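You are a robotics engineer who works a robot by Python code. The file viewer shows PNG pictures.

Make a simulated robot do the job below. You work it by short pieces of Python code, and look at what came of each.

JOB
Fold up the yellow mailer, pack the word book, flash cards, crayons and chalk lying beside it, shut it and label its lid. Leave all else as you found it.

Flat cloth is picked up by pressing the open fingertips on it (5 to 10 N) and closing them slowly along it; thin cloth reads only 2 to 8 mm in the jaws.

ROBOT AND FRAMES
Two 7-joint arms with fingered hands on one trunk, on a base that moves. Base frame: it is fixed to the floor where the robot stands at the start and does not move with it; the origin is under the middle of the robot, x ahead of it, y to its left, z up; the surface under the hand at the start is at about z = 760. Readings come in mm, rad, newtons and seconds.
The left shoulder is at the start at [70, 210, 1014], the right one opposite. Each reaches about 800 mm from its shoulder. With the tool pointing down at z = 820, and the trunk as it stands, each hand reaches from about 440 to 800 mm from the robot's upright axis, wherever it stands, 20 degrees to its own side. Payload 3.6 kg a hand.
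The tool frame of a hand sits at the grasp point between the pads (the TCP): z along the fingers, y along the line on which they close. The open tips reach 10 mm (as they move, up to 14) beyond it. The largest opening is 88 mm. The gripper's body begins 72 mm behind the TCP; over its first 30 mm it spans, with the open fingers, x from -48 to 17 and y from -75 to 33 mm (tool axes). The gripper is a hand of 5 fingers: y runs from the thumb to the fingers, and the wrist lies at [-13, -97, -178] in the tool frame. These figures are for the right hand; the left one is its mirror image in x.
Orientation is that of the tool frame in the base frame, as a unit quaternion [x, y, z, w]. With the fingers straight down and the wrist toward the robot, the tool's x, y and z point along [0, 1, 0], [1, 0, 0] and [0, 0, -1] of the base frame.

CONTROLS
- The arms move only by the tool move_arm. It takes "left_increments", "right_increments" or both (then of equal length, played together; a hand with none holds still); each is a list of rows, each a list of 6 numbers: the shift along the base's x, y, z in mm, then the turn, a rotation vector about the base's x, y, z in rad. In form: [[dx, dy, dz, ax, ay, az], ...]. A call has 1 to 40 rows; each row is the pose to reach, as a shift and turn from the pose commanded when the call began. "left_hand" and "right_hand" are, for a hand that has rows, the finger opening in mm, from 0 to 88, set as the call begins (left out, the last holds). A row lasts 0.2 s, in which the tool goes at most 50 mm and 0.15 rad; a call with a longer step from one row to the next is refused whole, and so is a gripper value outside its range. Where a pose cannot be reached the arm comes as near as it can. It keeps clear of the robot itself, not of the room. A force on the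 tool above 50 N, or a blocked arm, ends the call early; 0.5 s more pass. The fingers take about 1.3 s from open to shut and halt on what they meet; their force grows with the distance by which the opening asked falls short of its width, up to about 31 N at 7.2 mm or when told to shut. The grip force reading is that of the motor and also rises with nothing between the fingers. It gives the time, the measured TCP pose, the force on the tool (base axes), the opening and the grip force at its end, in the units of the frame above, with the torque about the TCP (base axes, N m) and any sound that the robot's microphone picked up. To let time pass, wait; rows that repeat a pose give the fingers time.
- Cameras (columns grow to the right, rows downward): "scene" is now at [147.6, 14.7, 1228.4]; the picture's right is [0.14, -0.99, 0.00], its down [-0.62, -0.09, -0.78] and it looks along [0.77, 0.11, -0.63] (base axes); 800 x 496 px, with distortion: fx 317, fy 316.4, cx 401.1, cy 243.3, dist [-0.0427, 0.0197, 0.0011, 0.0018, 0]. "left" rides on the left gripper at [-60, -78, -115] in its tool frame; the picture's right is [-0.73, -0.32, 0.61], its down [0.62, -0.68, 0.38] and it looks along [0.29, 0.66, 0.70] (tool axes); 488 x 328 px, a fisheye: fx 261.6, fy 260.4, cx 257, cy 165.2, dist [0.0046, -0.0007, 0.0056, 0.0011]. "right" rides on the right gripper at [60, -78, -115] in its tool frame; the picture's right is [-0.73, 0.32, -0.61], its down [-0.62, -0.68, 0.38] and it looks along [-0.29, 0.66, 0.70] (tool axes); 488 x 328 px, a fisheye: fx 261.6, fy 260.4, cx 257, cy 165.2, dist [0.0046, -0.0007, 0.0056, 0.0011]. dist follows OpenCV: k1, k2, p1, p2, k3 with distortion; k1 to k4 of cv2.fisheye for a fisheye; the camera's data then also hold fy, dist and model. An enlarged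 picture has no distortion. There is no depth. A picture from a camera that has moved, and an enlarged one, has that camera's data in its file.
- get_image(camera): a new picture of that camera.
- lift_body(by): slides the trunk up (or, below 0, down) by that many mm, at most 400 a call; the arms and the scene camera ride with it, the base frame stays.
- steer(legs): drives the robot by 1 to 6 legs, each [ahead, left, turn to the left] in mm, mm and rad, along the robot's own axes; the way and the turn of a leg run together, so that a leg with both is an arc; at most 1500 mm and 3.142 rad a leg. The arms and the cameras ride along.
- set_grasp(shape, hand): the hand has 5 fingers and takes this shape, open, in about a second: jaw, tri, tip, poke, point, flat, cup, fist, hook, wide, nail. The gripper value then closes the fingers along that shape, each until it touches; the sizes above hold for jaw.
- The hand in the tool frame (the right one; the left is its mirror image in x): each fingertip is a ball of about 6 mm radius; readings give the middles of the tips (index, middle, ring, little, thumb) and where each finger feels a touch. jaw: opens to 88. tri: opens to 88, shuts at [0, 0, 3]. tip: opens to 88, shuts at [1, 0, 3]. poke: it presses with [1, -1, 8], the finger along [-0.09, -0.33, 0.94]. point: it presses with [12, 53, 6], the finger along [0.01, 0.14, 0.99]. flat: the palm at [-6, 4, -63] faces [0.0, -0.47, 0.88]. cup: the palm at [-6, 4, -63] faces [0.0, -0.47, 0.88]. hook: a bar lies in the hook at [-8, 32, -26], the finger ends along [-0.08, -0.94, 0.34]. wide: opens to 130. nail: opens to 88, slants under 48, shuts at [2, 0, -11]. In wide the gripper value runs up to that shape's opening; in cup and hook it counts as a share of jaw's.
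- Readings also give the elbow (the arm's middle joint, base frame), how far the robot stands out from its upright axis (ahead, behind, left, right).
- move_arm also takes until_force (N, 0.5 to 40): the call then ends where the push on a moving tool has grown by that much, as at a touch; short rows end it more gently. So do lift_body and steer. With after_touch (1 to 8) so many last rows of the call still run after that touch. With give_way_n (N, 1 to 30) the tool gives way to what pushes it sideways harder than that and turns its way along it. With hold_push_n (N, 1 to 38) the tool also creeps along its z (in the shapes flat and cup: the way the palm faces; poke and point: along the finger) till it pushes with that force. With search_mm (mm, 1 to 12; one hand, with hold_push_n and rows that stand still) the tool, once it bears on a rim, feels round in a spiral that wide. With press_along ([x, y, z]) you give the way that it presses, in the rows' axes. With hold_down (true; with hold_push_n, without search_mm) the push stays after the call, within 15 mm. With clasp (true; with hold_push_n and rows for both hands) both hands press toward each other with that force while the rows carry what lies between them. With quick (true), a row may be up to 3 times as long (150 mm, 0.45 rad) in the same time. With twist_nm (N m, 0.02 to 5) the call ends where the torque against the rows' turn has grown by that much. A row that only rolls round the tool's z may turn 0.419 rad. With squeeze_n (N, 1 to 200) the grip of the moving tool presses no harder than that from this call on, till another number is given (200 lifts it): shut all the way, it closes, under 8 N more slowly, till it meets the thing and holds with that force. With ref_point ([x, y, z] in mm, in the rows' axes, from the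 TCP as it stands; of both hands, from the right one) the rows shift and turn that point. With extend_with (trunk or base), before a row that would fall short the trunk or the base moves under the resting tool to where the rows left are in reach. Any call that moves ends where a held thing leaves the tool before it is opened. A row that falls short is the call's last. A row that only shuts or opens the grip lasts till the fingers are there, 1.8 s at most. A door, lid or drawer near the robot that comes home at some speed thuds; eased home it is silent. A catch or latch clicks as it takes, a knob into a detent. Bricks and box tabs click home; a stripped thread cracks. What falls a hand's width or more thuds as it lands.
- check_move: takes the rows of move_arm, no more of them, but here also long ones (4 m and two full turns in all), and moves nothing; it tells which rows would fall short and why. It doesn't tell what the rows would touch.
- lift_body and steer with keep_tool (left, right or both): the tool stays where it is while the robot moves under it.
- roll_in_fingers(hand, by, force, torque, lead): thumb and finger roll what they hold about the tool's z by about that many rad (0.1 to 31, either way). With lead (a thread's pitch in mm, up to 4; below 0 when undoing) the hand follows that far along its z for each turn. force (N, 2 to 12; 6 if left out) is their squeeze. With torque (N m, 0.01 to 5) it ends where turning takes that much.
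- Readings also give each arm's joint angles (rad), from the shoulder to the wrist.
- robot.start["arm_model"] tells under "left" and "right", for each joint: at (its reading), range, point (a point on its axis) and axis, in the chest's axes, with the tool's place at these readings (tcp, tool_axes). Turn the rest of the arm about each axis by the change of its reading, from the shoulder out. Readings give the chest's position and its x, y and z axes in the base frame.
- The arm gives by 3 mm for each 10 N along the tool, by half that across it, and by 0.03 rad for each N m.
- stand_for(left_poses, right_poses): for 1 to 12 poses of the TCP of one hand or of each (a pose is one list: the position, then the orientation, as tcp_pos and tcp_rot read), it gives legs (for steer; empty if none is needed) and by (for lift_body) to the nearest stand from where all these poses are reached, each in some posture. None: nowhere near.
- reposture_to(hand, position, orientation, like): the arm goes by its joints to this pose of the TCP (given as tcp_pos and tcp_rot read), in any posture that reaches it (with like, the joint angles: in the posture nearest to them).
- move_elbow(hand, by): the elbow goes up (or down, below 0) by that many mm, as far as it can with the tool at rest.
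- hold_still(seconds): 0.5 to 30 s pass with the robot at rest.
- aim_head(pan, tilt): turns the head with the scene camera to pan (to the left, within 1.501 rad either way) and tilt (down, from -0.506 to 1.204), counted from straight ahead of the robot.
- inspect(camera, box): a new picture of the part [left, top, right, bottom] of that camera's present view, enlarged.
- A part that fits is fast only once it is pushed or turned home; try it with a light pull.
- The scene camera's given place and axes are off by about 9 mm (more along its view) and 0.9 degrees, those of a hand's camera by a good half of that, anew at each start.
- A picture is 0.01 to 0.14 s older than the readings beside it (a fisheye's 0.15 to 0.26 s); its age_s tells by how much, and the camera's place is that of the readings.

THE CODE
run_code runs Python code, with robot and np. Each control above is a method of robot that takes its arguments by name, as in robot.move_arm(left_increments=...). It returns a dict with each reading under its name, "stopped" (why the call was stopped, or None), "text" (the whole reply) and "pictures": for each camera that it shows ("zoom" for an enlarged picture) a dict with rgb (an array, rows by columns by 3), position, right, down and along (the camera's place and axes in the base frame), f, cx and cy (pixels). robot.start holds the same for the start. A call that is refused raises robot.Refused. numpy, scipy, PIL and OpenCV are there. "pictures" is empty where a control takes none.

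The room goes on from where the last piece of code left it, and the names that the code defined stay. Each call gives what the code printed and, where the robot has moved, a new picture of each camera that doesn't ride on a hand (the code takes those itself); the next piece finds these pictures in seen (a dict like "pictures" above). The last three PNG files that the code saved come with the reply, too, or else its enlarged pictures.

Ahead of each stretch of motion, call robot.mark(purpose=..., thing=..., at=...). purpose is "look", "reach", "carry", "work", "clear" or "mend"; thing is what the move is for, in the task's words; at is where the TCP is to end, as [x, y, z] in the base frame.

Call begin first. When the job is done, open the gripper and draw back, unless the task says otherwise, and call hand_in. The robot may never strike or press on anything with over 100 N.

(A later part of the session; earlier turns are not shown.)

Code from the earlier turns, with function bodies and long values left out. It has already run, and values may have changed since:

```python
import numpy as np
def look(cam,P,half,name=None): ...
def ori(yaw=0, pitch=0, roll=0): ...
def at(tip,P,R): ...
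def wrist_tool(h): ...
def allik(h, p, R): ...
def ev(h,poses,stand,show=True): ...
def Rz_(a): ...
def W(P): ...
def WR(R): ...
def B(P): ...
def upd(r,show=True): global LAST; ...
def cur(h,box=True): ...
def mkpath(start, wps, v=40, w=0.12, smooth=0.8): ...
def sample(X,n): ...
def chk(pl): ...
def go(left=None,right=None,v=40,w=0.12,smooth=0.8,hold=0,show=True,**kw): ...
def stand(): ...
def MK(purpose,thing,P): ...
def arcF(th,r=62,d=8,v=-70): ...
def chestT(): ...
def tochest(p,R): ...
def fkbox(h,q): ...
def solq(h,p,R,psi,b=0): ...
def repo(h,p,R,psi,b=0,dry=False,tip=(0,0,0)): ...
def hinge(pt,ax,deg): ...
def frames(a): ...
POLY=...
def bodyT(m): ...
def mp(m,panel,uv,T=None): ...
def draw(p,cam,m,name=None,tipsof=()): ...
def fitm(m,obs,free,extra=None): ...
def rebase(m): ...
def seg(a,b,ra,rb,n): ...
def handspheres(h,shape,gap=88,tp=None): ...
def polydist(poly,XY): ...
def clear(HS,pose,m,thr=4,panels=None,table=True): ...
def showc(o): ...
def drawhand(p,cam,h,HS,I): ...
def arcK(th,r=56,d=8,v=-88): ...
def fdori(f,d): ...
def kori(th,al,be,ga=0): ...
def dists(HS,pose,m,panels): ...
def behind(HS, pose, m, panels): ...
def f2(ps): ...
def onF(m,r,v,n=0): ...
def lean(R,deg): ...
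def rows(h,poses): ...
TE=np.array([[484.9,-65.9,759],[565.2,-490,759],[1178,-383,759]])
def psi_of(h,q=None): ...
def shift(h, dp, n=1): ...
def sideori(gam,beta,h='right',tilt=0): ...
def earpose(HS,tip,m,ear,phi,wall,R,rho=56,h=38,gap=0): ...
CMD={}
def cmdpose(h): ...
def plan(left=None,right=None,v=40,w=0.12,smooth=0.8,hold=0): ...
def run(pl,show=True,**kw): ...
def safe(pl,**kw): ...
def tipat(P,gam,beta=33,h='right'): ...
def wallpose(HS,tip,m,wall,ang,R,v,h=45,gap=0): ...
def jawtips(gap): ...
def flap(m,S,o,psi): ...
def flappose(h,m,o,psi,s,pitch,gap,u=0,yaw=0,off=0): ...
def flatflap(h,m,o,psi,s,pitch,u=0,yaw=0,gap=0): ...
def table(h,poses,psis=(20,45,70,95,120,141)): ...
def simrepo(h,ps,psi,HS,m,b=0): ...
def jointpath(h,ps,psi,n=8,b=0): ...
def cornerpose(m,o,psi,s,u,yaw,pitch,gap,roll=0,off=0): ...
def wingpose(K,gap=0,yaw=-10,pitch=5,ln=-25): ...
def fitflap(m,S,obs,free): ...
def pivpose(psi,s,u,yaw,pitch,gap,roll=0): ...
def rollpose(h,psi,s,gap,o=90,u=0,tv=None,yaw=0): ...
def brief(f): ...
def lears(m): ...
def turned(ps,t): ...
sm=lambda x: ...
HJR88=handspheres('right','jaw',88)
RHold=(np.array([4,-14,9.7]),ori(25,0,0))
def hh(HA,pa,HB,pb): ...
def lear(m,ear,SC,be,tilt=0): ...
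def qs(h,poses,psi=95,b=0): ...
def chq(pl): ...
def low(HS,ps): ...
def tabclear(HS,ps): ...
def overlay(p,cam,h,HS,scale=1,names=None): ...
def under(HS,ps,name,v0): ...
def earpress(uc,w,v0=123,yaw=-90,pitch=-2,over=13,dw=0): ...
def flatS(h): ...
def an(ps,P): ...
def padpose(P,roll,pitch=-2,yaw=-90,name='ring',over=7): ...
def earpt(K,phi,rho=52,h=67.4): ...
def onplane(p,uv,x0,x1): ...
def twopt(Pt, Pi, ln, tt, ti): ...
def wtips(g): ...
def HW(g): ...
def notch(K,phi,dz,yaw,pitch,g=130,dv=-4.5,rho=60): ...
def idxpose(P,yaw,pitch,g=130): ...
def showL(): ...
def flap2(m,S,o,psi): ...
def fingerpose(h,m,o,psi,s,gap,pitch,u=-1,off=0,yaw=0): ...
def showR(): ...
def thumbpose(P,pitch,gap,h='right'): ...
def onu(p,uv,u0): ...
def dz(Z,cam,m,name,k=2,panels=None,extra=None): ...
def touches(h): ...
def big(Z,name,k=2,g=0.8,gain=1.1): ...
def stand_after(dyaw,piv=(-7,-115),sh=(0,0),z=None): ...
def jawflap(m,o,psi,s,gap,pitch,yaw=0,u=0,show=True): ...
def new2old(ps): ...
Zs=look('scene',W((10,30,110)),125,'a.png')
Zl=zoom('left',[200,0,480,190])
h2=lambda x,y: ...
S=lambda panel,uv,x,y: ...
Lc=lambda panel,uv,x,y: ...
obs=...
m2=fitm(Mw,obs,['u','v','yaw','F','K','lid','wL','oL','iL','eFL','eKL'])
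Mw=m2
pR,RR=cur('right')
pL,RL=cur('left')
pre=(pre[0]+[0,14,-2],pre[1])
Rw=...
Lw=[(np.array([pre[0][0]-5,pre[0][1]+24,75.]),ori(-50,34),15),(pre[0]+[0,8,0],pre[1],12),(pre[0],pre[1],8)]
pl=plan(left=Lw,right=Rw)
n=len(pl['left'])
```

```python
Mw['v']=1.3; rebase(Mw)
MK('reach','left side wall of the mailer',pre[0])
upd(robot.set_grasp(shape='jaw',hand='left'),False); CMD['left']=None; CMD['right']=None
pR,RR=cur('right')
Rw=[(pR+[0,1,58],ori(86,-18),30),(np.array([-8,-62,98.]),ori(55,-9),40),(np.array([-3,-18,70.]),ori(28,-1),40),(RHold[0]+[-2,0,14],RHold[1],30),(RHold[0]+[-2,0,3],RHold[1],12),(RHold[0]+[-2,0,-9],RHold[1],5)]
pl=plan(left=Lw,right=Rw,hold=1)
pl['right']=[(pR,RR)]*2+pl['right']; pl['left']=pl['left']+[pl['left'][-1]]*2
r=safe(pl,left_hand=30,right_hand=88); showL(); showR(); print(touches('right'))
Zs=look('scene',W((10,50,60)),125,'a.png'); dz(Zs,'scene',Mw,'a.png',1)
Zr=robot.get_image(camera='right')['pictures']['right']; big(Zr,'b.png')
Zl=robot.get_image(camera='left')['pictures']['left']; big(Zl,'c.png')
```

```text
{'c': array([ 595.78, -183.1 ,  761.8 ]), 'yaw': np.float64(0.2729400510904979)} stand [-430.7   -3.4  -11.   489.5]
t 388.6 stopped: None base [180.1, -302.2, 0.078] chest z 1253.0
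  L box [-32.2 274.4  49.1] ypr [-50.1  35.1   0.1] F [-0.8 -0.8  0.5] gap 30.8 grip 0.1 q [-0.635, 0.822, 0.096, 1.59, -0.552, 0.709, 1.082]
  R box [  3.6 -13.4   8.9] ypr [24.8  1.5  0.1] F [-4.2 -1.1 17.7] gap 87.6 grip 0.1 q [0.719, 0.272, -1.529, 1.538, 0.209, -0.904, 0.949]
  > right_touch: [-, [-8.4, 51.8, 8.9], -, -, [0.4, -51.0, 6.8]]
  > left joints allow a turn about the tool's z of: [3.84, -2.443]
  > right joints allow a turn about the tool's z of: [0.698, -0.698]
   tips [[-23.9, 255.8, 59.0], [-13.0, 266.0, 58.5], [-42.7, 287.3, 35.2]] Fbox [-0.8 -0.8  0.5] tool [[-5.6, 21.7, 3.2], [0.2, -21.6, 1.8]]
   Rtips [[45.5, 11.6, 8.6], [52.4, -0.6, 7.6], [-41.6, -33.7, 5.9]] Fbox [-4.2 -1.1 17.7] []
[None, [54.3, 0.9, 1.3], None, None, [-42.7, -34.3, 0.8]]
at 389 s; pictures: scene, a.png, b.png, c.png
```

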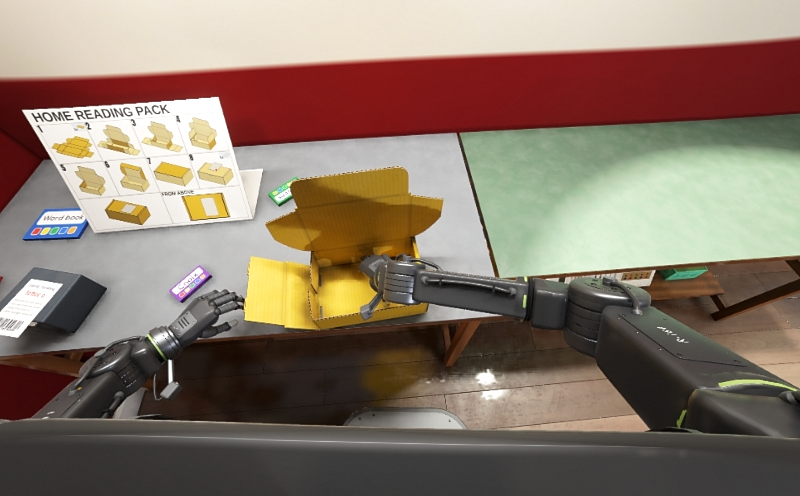

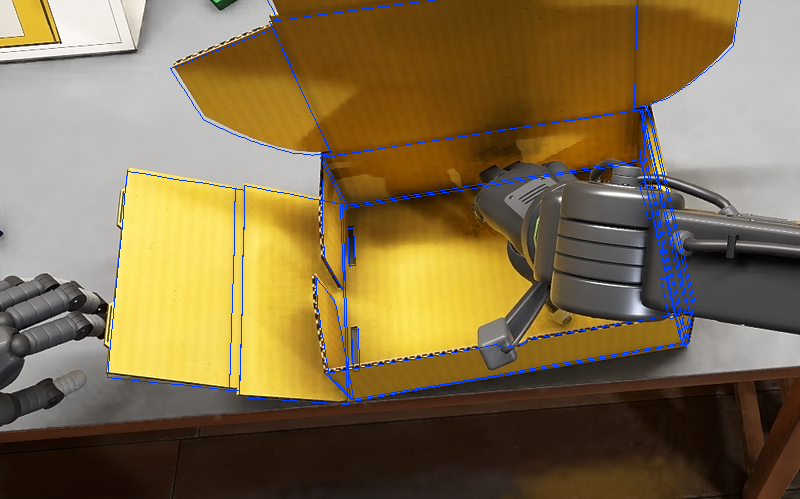

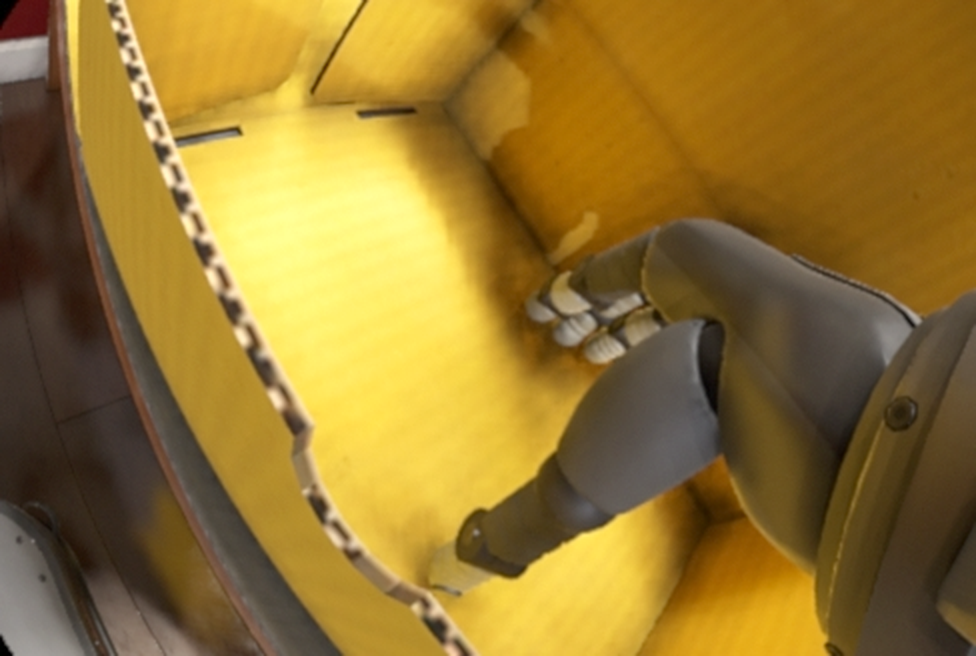

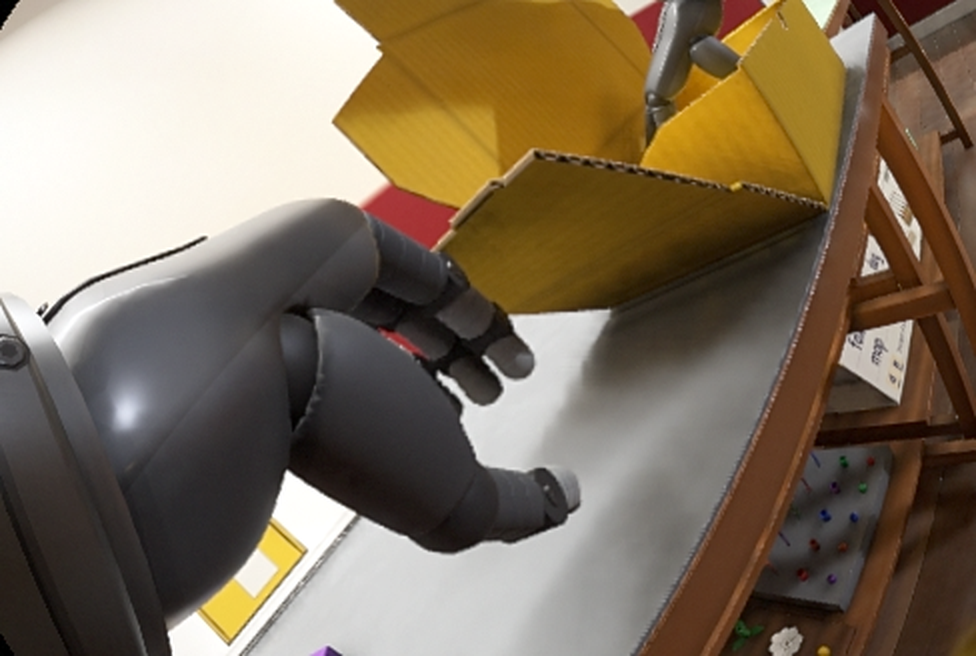

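```python
A=[(39.4,30,35,-40,-10),(48,30,36,-37,-9),(58,34,36,-32,-8),(68,42,35,-25,-6),(78,52,33,-17,-4),(86,60,30,-10,-2),(90,60,28,-6,-1)]
sq=[jawflap(Mw,o,0,55,g,pt,yaw=yw,u=u) for o,g,pt,yw,u in A]
ev('left',sq,stand())
pl=plan(left=[(p,R,14) for p,R in sq],w=0.09); print(len(pl['left'])); rr=chq(pl)
```

```text
39.4 0 tcp [-30. 258.  50.] mid [-10. 248.  57.] thumb [-40. 269.  33.] index/iL:-0.4
48 0 tcp [-29. 244.  73.] mid [ -9. 233.  80.] thumb [-37. 256.  55.] index/iL:-0
58 0 tcp [-28. 225.  94.] mid [ -8. 211. 103.] thumb [-36. 238.  76.] index/iL:-0.1 middle/iL:2.7
68 0 tcp [-25. 206. 109.] mid [ -6. 186. 119.] thumb [-33. 223.  88.] index/iL:-0 middle/iL:1.9
78 0 tcp [-22. 185. 118.] mid [ -4. 159. 130.] thumb [-29. 208.  96.] index/iL:0 index_tip/iL:0.9 middle/iL:1.2
86 0 tcp [-17. 170. 122.] mid [ -2. 138. 135.] thumb [-22. 198. 100.] index_tip/iL:0 middle/iL:0.5 index/iL:0.5 middle_tip/iL:1.5
90 0 tcp [-14. 161. 124.] mid [ -1. 127. 136.] thumb [-17. 190. 103.] middle/iL:-0 index_tip/iL:0.2 middle_tip/iL:0.7 index/iL:1
    [-30. 258.  50.] | - m0.58 psi 72 [23..128] | + m0.76 psi 126 [23..128]
    [-29. 244.  73.] | - m0.57 psi 68 [27..128] | + m0.77 psi 126 [27..128]
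    [-28. 225.  94.] | - m0.58 psi 72 [29..128] | + m0.75 psi 122 [29..128]
    [-25. 206. 109.] | - m0.60 psi 77 [32..128] | + m0.73 psi 110 [32..128]
    [-22. 185. 118.] | - m0.59 psi 81 [38..128] | + m0.73 psi 95 [38..128]
    [-17. 170. 122.] | - m0.57 psi 83 [41..128] | + m0.74 psi 104 [41..128]
    [-14. 161. 124.] | - m0.56 psi 86 [45..108] | + m0.75 psi 110 [45..128]
14
every row is in reach
at 389 s; pictures: scene
```

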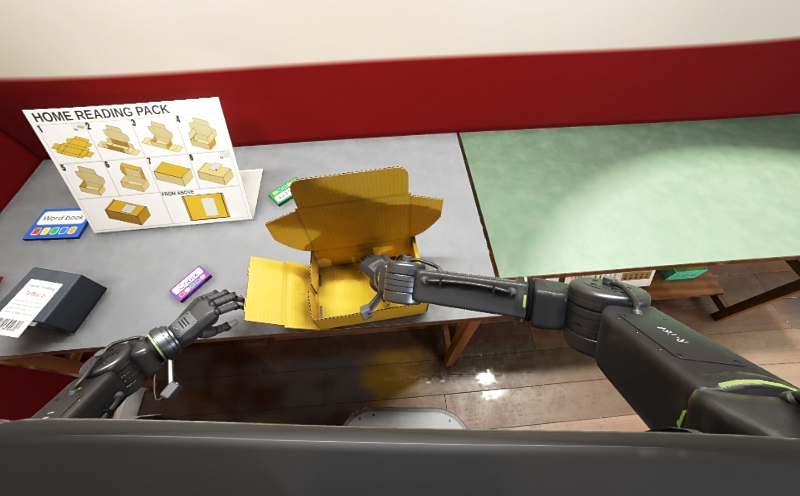

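```python
A=[(39.4,50,35,-40,-10),(48,50,36,-37,-9),(58,50,36,-32,-8),(68,50,35,-25,-6),(78,50,33,-17,-4),(86,50,30,-10,-2),(90,50,28,-6,-1)]
sq=[jawflap(Mw,o,0,55,g,pt,yaw=yw,u=u) for o,g,pt,yw,u in A]
MK('work','left side wall of the mailer',sq[4][0])
pl=plan(left=[(p,R,13) for p,R in sq[:5]],w=0.09,hold=2)
r=safe(pl,left_hand=50); showL(); print(touches('left'))
m=flap(Mw,'L',78,0)
Zs=look('scene',W((10,110,80)),75); dz(Zs,'scene',m,'a.png',1); big(Zs,'b.png',1,1,1)
Zl=robot.get_image(camera='left')['pictures']['left']; big(Zl,'c.png')
```

```text
39.4 0 tcp [-36. 261.  49.] mid [-10. 244.  61.] thumb [-50. 278.  26.] index/iL:0 middle/iL:3
48 0 tcp [-34. 248.  70.] mid [ -9. 230.  82.] thumb [-47. 266.  46.] index/iL:-0.1
58 0 tcp [-31. 229.  91.] mid [ -8. 209. 104.] thumb [-43. 247.  68.] index/iL:-0 middle/iL:2.7
68 0 tcp [-27. 208. 107.] mid [ -6. 185. 119.] thumb [-36. 228.  84.] index/iL:0 middle/iL:2
78 0 tcp [-21. 185. 119.] mid [ -4. 159. 130.] thumb [-28. 207.  97.] index/iL:0 middle/iL:1 index_tip/iL:1
86 0 tcp [-16. 166. 125.] mid [ -2. 138. 134.] thumb [-20. 190. 104.] middle/iL:-0 index/iL:0 index_tip/iL:0.1 middle_tip/iL:1.8
90 0 tcp [-13. 157. 127.] mid [ -1. 128. 136.] thumb [-16. 182. 107.] middle/iL:0 index_tip/iL:0.8 index/iL:1 middle_tip/iL:1.5
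t 391.5 stopped: None base [180.1, -302.2, 0.078] chest z 1252.9
  L box [-21.8 184.6 117.7] ypr [-73.1  33.1   0.2] F [-0.2  0.2  0.2] gap 48.4 grip 0.2 q [-0.403, 1.101, -0.157, 1.806, -0.675, 0.717, 1.33]
  R box [  3.1 -13.5   8.9] ypr [24.8  1.5  0.1] F [-4.9 -2.2 18.5] gap 80.1 grip 0.1 q [0.719, 0.274, -1.529, 1.541, 0.209, -0.904, 0.949]
  > left_mean force: [-0.02, 0.37, -0.2]
  > left_touch: [-, [6.7, 46.3, -5.1], -, -, -]
  > right_mean force: [-4.46, -3.38, 19.16]
  > right_touch: [-, [-9.4, 52.7, 8.8], -, -, [1.9, -51.8, 7.9]]
  > left joints allow a turn about the tool's z of: [4.014, -2.967]
   tips [[-17.8, 157.1, 131.7], [-4.9, 160.4, 132.0], [-28.2, 208.8, 99.5]] Fbox [-0.2  0.2  0.2] tool [[-4.1, 30.7, 3.3], [0.9, -30.9, 1.6]]
[None, [-5.0, 152.1, 147.3], None, None, None]
at 392 s; pictures: scene, a.png, b.png, c.png
```

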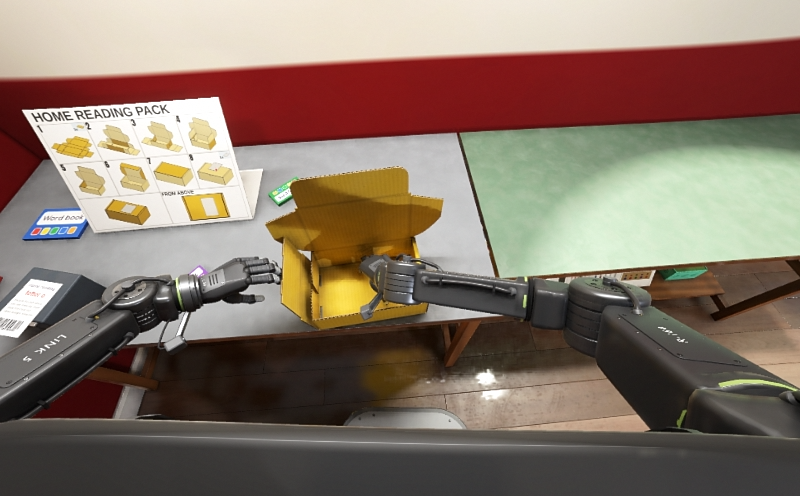

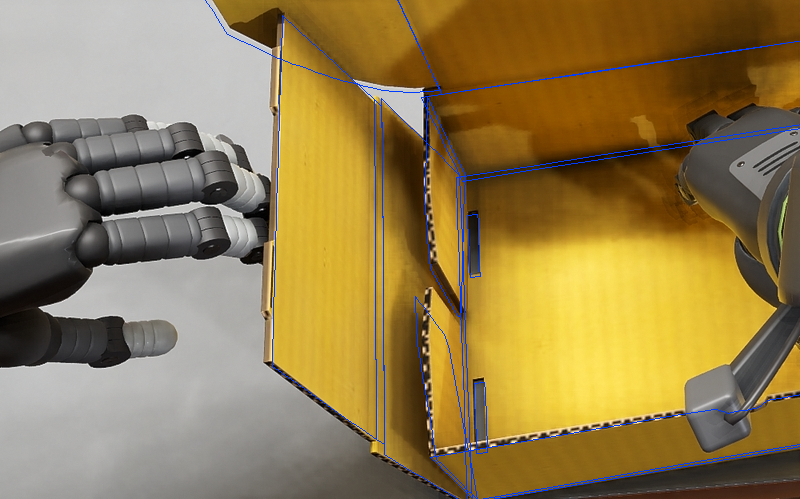

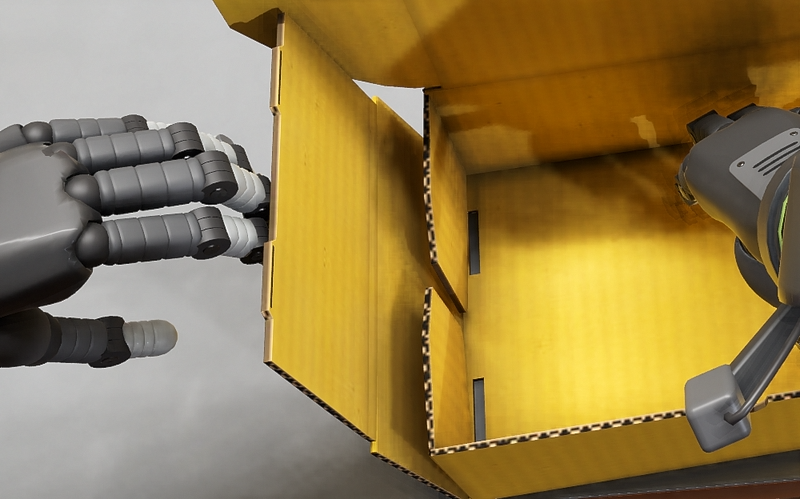

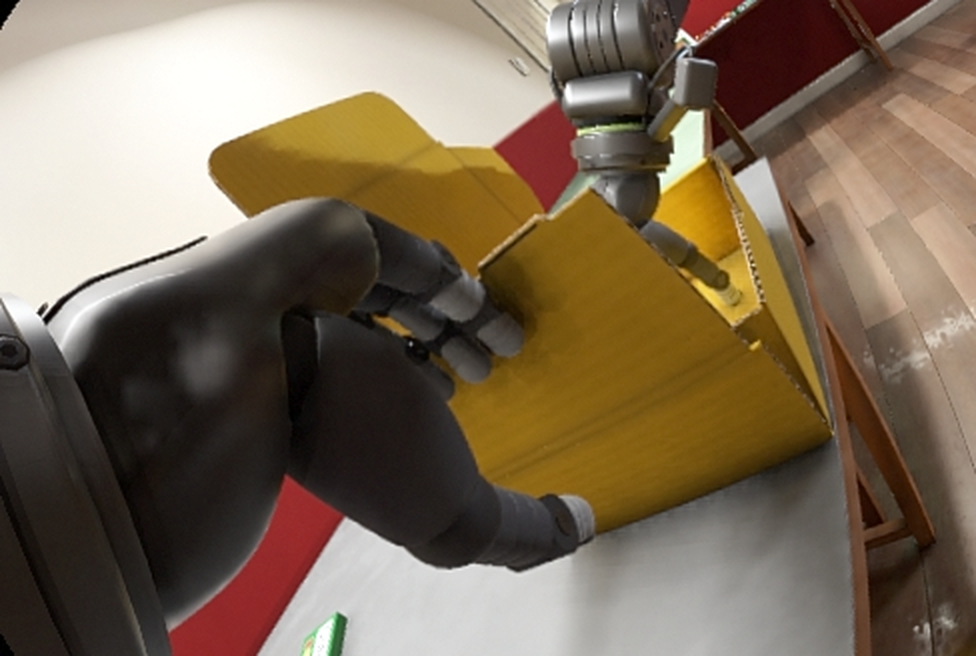

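```python
e=(sq[6][0]+[0,-4,0],sq[6][1])
MK('work','left side wall of the mailer',e[0])
pl=plan(left=[(sq[5][0],sq[5][1],6),(sq[6][0],sq[6][1],5),(e[0],e[1],4)],w=0.05,smooth=0.4,hold=2)
r=safe(pl,until_force=3.2); showL(); print(touches('left'))
m=flap(Mw,'L',90,0)
Zs=look('scene',W((20,110,80)),55); dz(Zs,'scene',m,'a.png',1); big(Zs,'b.png',1,1,1)
Zr=look('right',W((0,118,50)),80); big(Zr,'c.png',2,1,1)
```

```text
t 394.8 stopped: None base [180.1, -302.2, 0.078] chest z 1252.9
  L box [-13.9 152.7 127.4] ypr [-83.9  27.8  -0.3] F [-0.3  0.6  0.2] gap 48.9 grip 0.1 q [-0.072, 1.134, -0.417, 1.805, -0.873, 0.803, 1.534]
  R box [  3.3 -13.5   8.9] ypr [24.7  1.3  0.2] F [-4.9 -2.2 19.2] gap 79.7 grip 0.0 q [0.719, 0.272, -1.529, 1.539, 0.209, -0.906, 0.949]
  > left_mean force: [-0.18, 0.54, -0.05]
  > left_touch: [-, [9.2, 45.7, -2.9], -, -, -]
  > right_mean force: [-4.75, -3.33, 18.6]
  > right_touch: [-, [-8.9, 52.2, 8.2], -, -, [2.0, -49.8, 7.8]]
  > left joints allow a turn about the tool's z of: [4.189, -3.142]
   tips [[-14.9, 123.7, 138.8], [-2.2, 126.1, 138.9], [-16.0, 179.2, 111.6]] Fbox [-0.3  0.6  0.2] tool [[-4.1, 30.7, 3.3], [0.9, -30.9, 1.6]]
[None, [-0.5, 114.8, 151.2], None, None, None]
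at 396 s; pictures: scene, a.png, b.png, c.png
```

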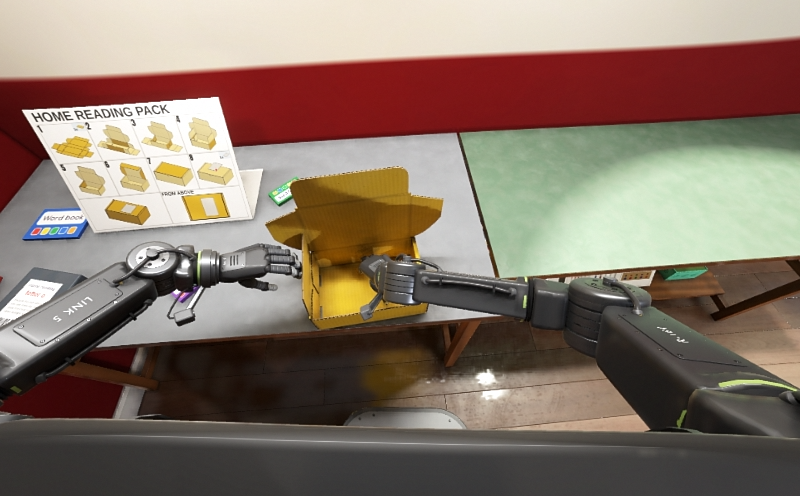

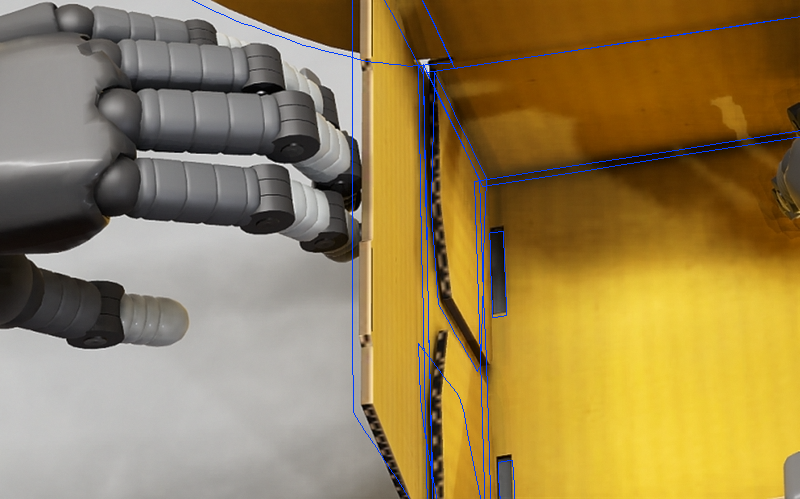

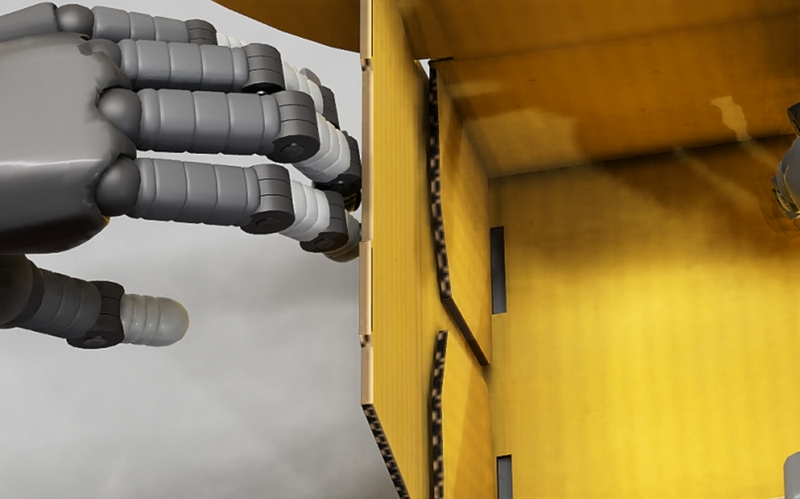

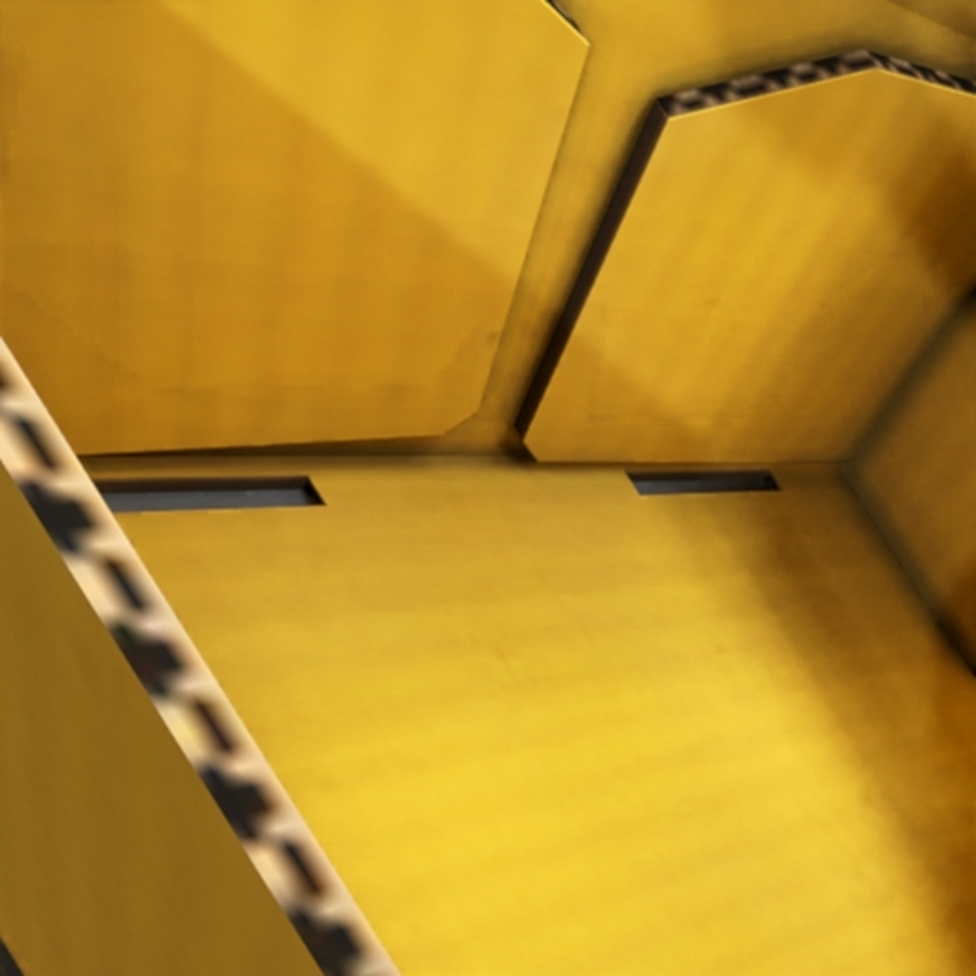

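```python
Mw.update(eFL=90,eKL=90,oL=90)
A=[(90,15,55,62,26,-4),(90,35,54,62,22,-2),(90,55,53,62,17,0),(90,75,52,62,11,0),(90,92,52,62,6,0),(90,108,52,62,1,0)]
sq=[jawflap(Mw,o,ps_,s,g,pt,yaw=yw,u=-1) for o,ps_,s,g,pt,yw in A]
ev('left',sq,stand())
pl=plan(left=[(sq[0][0],sq[0][1],6)]+[(p,R,9) for p,R in sq[1:]],w=0.07,hold=2); print(len(pl['left'])); rr=chq(pl)
for ps in sq: print(hh(handspheres('left','jaw',62),ps,HJR88,cur('right')))
```

```text
90 15 tcp [-12. 146. 125.] mid [ -1. 111. 136.] thumb [-15. 178. 104.] index_tip/iL:0 middle_tip/iL:0 middle/iL:1.7 ring_tip/iL:2.9
90 35 tcp [-11. 129. 121.] mid [ -1.  93. 129.] thumb [-12. 162. 103.] middle_tip/iL:0 index_tip/iL:0.6 ring_tip/iL:2.9
90 55 tcp [-10. 116. 112.] mid [ -1.  79. 117.] thumb [-10. 150.  97.] middle_tip/iL:0 index_tip/iL:0.9 ring_tip/iL:2.9
90 75 tcp [-10. 107. 101.] mid [ -1.  69. 102.] thumb [-10. 142.  89.] middle_tip/iL:0 index_tip/iL:0.8 ring_tip/iL:3
90 92 tcp [-10. 102.  89.] mid [-1. 65. 87.] thumb [-10. 139.  80.] middle_tip/iL:0 index_tip/iL:0.6 ring_tip/iL:3
90 108 tcp [-10. 102.  77.] mid [-1. 65. 72.] thumb [-10. 139.  72.] middle_tip/iL:0 index_tip/iL:0.4 ring_tip/iL:2.8
    [-12. 146. 125.] | - m0.60 psi 86 [41..110] | + m0.73 psi 101 [41..128]
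    [-11. 129. 121.] | - m0.66 psi 90 [41..113] | + m0.70 psi 92 [41..128]
    [-10. 116. 112.] | - m0.69 psi 90 [41..117] | + m0.69 psi 90 [41..128]
    [-10. 107. 101.] | - m0.67 psi 86 [41..122] | + m0.67 psi 86 [41..128]
    [-10. 102.  89.] | - m0.66 psi 86 [41..126] | + m0.66 psi 86 [41..128]
    [-10. 102.  77.] | - m0.67 psi 90 [41..128] | + m0.67 psi 90 [41..128]
14
every row is in reach
(107, 'index_tip', 'cam')
(91, 'middle_tip', 'palm')
(73, 'middle_tip', 'palm')
(59, 'middle_tip', 'palm')
(49, 'middle', 'palm')
(44, 'middle', 'palm')
at 398 s; pictures: scene
```

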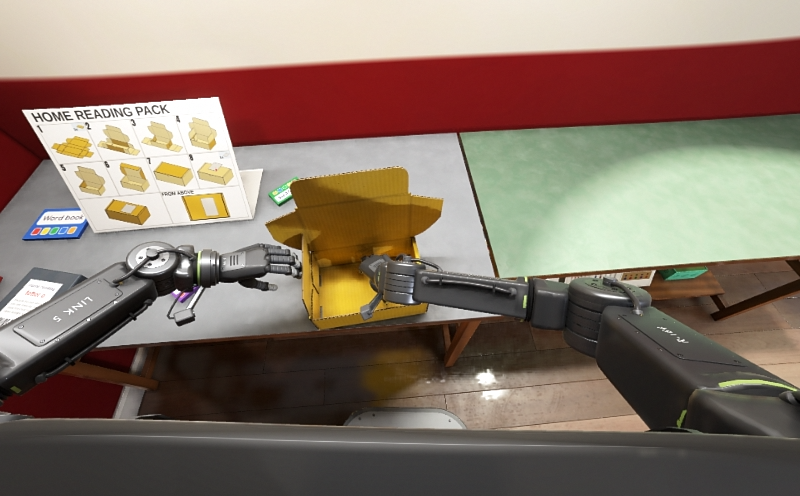

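```python
MK('work','left inner wall of the mailer',sq[2][0])
pl=plan(left=[(sq[0][0],sq[0][1],5)]+[(p,R,8) for p,R in sq[1:3]],w=0.07,hold=2)
r=safe(pl,left_hand=62); showL(); print(touches('left'))
m=flap2(Mw,'L',90,55)
Zs=look('scene',W((0,100,80)),65); dz(Zs,'scene',m,'a.png',1)
Zl=look('left',W((-70,110,85)),60); dz(Zl,'left',m,'c.png',2,['oL','bL','iL','F'])
```

```text
t 400.6 stopped: None base [180.1, -302.2, 0.078] chest z 1252.9
  L box [ -9.2 117.4 112.8] ypr [-89.9  17.3   0.2] F [0.  1.6 2.3] gap 60.0 grip 0.0 q [0.211, 1.073, -0.663, 1.834, -1.232, 0.833, 1.84]
  R box [  3.4 -13.5   8.9] ypr [24.8  1.3  0.1] F [-4.2 -1.8 19.1] gap 78.8 grip 0.1 q [0.721, 0.272, -1.529, 1.539, 0.213, -0.906, 0.948]
  > left_mean force: [-0.49, 1.47, 1.75]
  > left_touch: [[-9.5, 40.3, 8.9], [4.1, 37.7, 9.6], -, -, -]
  > right_mean force: [-4.56, -3.15, 18.61]
  > right_touch: [-, [-9.5, 52.6, 9.6], -, -, [3.3, -51.3, 6.6]]
  > left joints allow a turn about the tool's z of: [4.189, -0.698]
   tips [[-14.1, 81.0, 120.5], [0.5, 81.3, 120.8], [-8.8, 152.0, 99.5]] Fbox [0.  1.6 2.3] tool [[-5.0, 37.0, 3.5], [0.4, -37.0, 2.4]]
[[-18.6, 76.3, 116.3], [-5.0, 78.6, 114.9], None, None, None]
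at 401 s; pictures: scene, a.png, c.png
```

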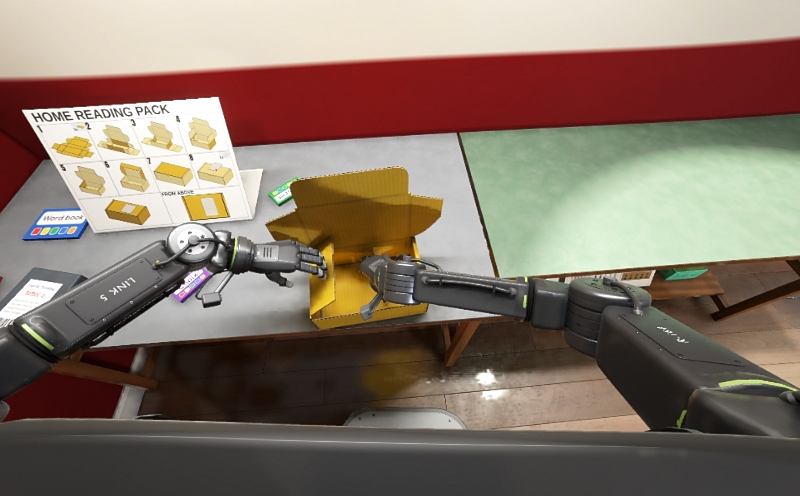

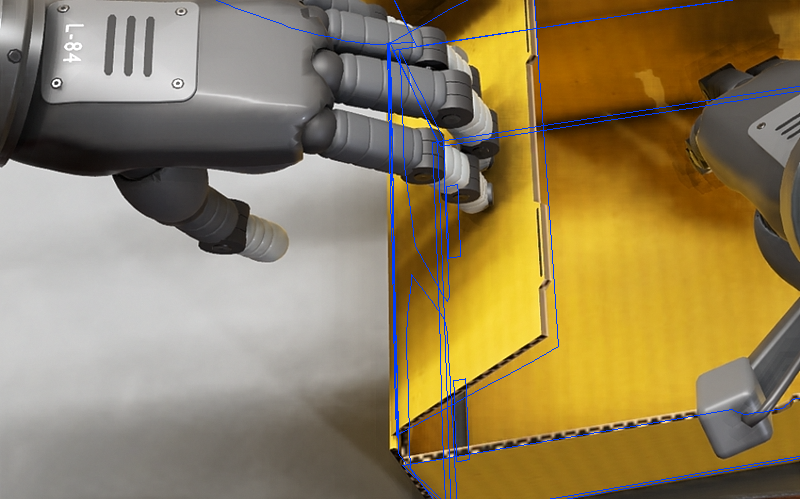

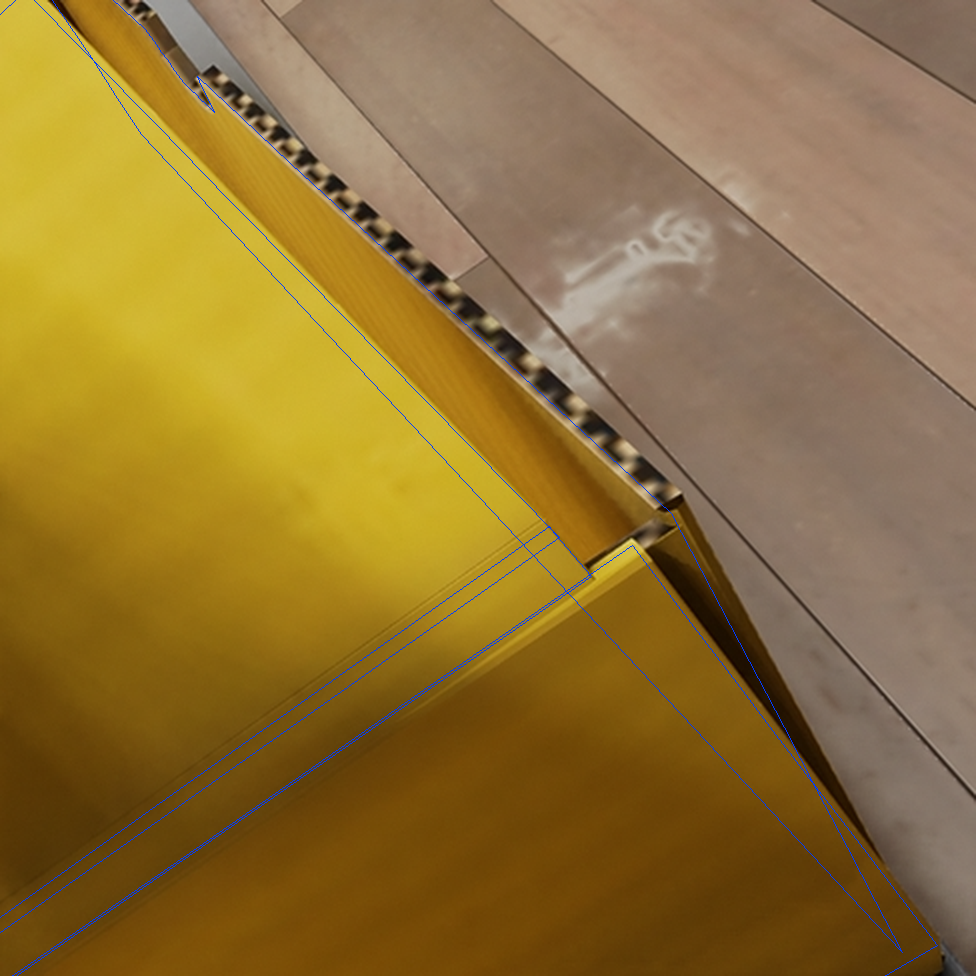

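```python
Zs=look('scene',W((-75,112,80)),14); big(Zs,'a.png',1,0.9,1.1)
Zl=look('left',W((-72,114,78)),20); big(Zl,'c.png',2,0.8,1.1)
Zr=robot.get_image(camera='right')['pictures']['right']; big(Zr,'b.png',2,1,1)
```

```text
at 404 s; pictures: a.png, c.png, b.png
```

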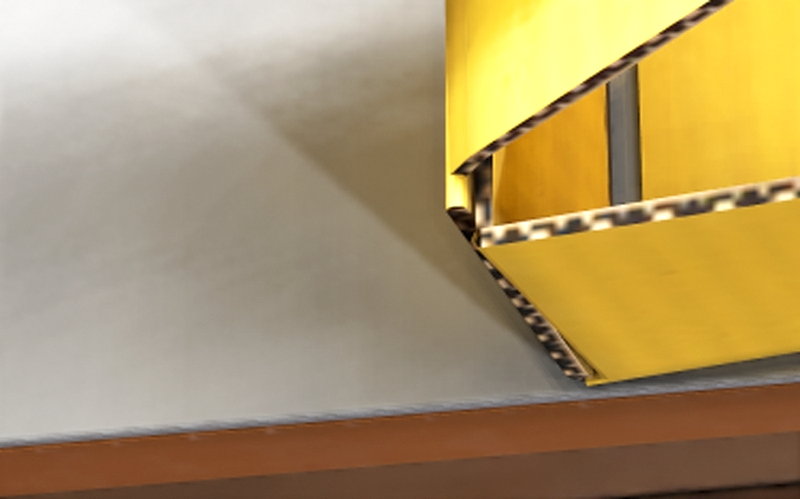

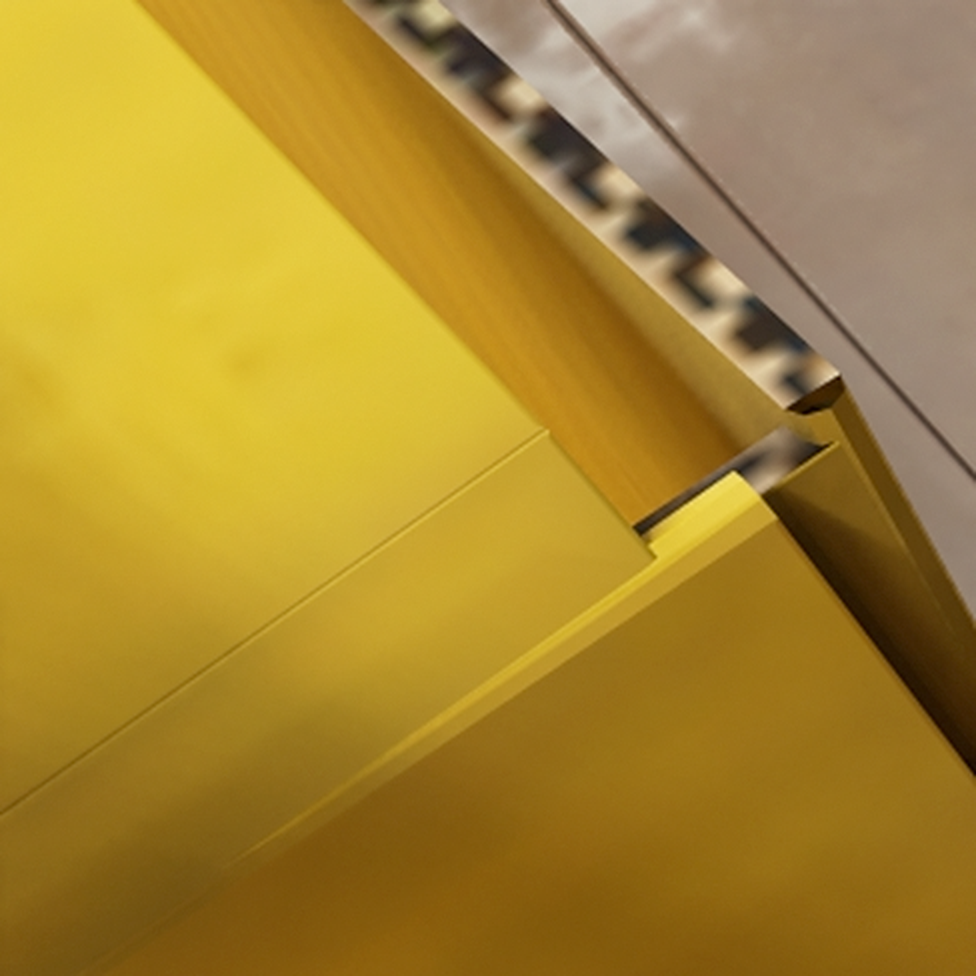

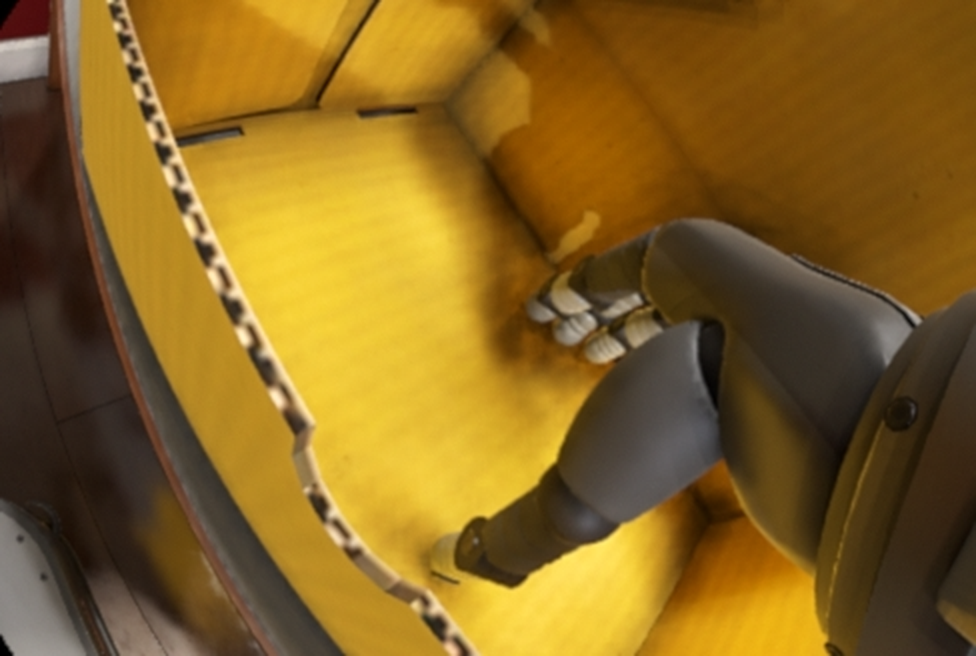

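```python
def flap2(m,S,o,psi):
    i=5 if psi<=102 else psi-97
    mm=dict(m); mm['o'+S]=o; mm['b'+S]=psi-i; mm['i'+S]=i; return mm
A=[(90,68,51,62,12,0),(90,85,51,62,7,0),(90,102,51,62,2,0),(90,115,51,56,-3,0),(90,125,51,46,-8,0),(90,135,51,36,-12,0),(90,145,51,26,-16,0),(90,160,51,14,-20,0),(90,178,51,4,-22,0)]
sq=[jawflap(Mw,o,ps_,s,g,pt,yaw=yw,u=-1) for o,ps_,s,g,pt,yw in A]
ev('left',sq,stand())
```

```text
90 68 tcp [-10. 106. 102.] mid [ -1.  68. 103.] thumb [-10. 141.  89.] middle_tip/iL:0 index_tip/iL:0.8 ring_tip/iL:3
90 85 tcp [-10.  99.  89.] mid [-1. 62. 88.] thumb [-10. 136.  80.] middle_tip/iL:0 index_tip/iL:0.7 ring_tip/iL:3
90 102 tcp [-10.  98.  75.] mid [-1. 60. 70.] thumb [-10. 135.  69.] middle_tip/iL:-0 index_tip/iL:0.5 ring_tip/iL:2.9
90 115 tcp [-10.  96.  67.] mid [-1. 62. 59.] thumb [-10. 131.  64.] middle_tip/iL:0 index_tip/iL:0.4 ring_tip/iL:2.8
90 125 tcp [-10.  93.  61.] mid [-1. 66. 51.] thumb [-10. 123.  60.] thumb_tip/oL:-3.6 thumb/oL:-3.4 thumb/bL:-2.1 thumb_tip/eFL:-0.6 middle_tip/iL:0 index_tip/iL:0.2 thumb/eFL:2.2 ring_tip/iL:2.7
90 135 tcp [-10.  92.  54.] mid [-1. 70. 43.] thumb [-10. 118.  54.] thumb/oL:-8.7 thumb_tip/oL:-7.7 thumb/bL:-7.5 thumb_tip/eFL:-6.3 thumb/eFL:-5.7 thumb/iL:-5 middle_tip/iL:0 index_tip/iL:0.1 ring_tip/iL:2.5
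90 145 tcp [-10.  93.  47.] mid [-1. 76. 36.] thumb [-10. 113.  47.] thumb/iL:-8.7 thumb/eFL:-7.1 thumb/bL:-6.7 thumb_tip/eFL:-6.3 thumb/oL:-4.1 thumb_tip/oL:-3.3 index_tip/iL:0 middle_tip/iL:0 ring_tip/iL:2.3
90 160 tcp [-10.  98.  37.] mid [-1. 87. 28.] thumb [-10. 112.  38.] thumb/iL:-7.7 thumb/bL:-7.1 thumb/eFL:-6 thumb_tip/eFL:-5.2 thumb/oL:-3 thumb_tip/oL:-2.2 index_tip/iL:-0 middle_tip/iL:0 ring_tip/iL:1.9
90 178 tcp [-10. 108.  29.] mid [ -1. 102.  23.] thumb [-10. 118.  29.] thumb/eFL:-9.5 thumb/bL:-9.5 thumb/iL:-9.3 thumb/oL:-9 thumb_tip/oL:-7.9 thumb_tip/eFL:-6.1 thumb_tip/iL:-1.1 middle_tip/iL:0 index_tip/iL:0 ring_tip/iL:1.2
    [-10. 106. 102.] | - m0.67 psi 86 [41..119] | + m0.67 psi 86 [41..128]
    [-10.  99.  89.] | - m0.67 psi 86 [38..126] | + m0.67 psi 86 [38..128]
    [-10.  98.  75.] | - m0.68 psi 86 [38..128] | + m0.68 psi 86 [38..128]
    [-10.  96.  67.] | - m0.67 psi 90 [41..128] | + m0.62 psi 86 [41..128]
    [-10.  93.  61.] | - m0.67 psi 92 [45..128] | + m0.51 psi 83 [45..128]
    [-10.  92.  54.] | - m0.69 psi 99 [45..128] | + m0.45 psi 81 [45..128]
    [-10.  93.  47.] | - m0.69 psi 101 [47..128] | + m0.39 psi 81 [47..128]
    [-10.  98.  37.] | - m0.65 psi 101 [50..128] | + m0.35 psi 81 [50..128]
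    [-10. 108.  29.] | - m0.63 psi 101 [50..128] | + m0.36 psi 81 [50..128]
at 404 s; pictures: none, as the robot has not moved
```

```python
A=[(90,70,51,58,13,0),(90,85,51,58,8,0),(90,100,51,58,3,0),(90,116,51,58,-2,0)]
sq=[jawflap(Mw,o,ps_,s,g,pt,yaw=yw,u=-1) for o,ps_,s,g,pt,yw in A]
MK('work','left inner wall of the mailer',sq[-1][0])
pl=plan(left=[(p,R,8) for p,R in sq[:2]]+[(p,R,6) for p,R in sq[2:]],w=0.07,hold=2)
r=safe(pl,left_hand=58); showL(); print(touches('left'))
m=flap2(Mw,'L',90,116)
Zs=look('scene',W((-60,100,70)),24); dz(Zs,'scene',m,'a.png',1,['oL','bL','iL'])
Zl=look('left',W((-72,110,72)),34); big(Zl,'c.png',2,0.8,1.1)
Zr=robot.get_image(camera='right')['pictures']['right']; big(Zr,'b.png',2,1,1)
```

```text
90 70 tcp [-10. 103. 100.] mid [ -1.  67. 102.] thumb [-10. 136.  87.] middle_tip/iL:0 index_tip/iL:0.7 ring_tip/iL:3
90 85 tcp [-10.  98.  89.] mid [-1. 62. 88.] thumb [-10. 132.  79.] middle_tip/iL:0 index_tip/iL:0.6 ring_tip/iL:3
90 100 tcp [-10.  96.  77.] mid [-1. 60. 72.] thumb [-10. 131.  70.] middle_tip/iL:0 index_tip/iL:0.5 ring_tip/iL:2.9
90 116 tcp [-10.  97.  66.] mid [-1. 63. 58.] thumb [-10. 133.  62.] middle_tip/iL:0 index_tip/iL:0.3 ring_tip/iL:2.7
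t 407.4 stopped: None base [180.1, -302.2, 0.078] chest z 1252.0
  L box [-9.2 95.7 66.3] ypr [-90.   -1.9   0.2] F [ 0.4 -0.8  1.3] gap 57.6 grip 0.1 q [0.407, 0.944, -0.899, 1.85, -1.801, 0.93, 2.323]
  R box [  3.4 -13.7   8.9] ypr [24.8  1.4  0.2] F [-6.1 -1.8 18.3] gap 77.5 grip 0.1 q [0.719, 0.272, -1.529, 1.541, 0.211, -0.906, 0.949]
  > left_mean force: [0.8, -0.49, 2.17]
  > left_touch: [-, [6.8, 36.0, 9.4], -, -, -]
  > right_mean force: [-5.03, -2.88, 18.72]
  > right_touch: [-, [-9.1, 52.8, 9.1], -, -, [3.3, -51.7, 6.7]]
  > left joints allow a turn about the tool's z of: [4.712, -0.873]
   tips [[-13.7, 60.8, 62.5], [0.1, 59.5, 62.1], [-9.0, 131.2, 64.9]] Fbox [ 0.4 -0.8  1.3] tool [[-4.5, 35.0, 2.6], [0.2, -35.4, 2.6]]
[None, [-2.4, 60.1, 55.7], None, None, None]
at 409 s; pictures: scene, a.png, c.png, b.png
```

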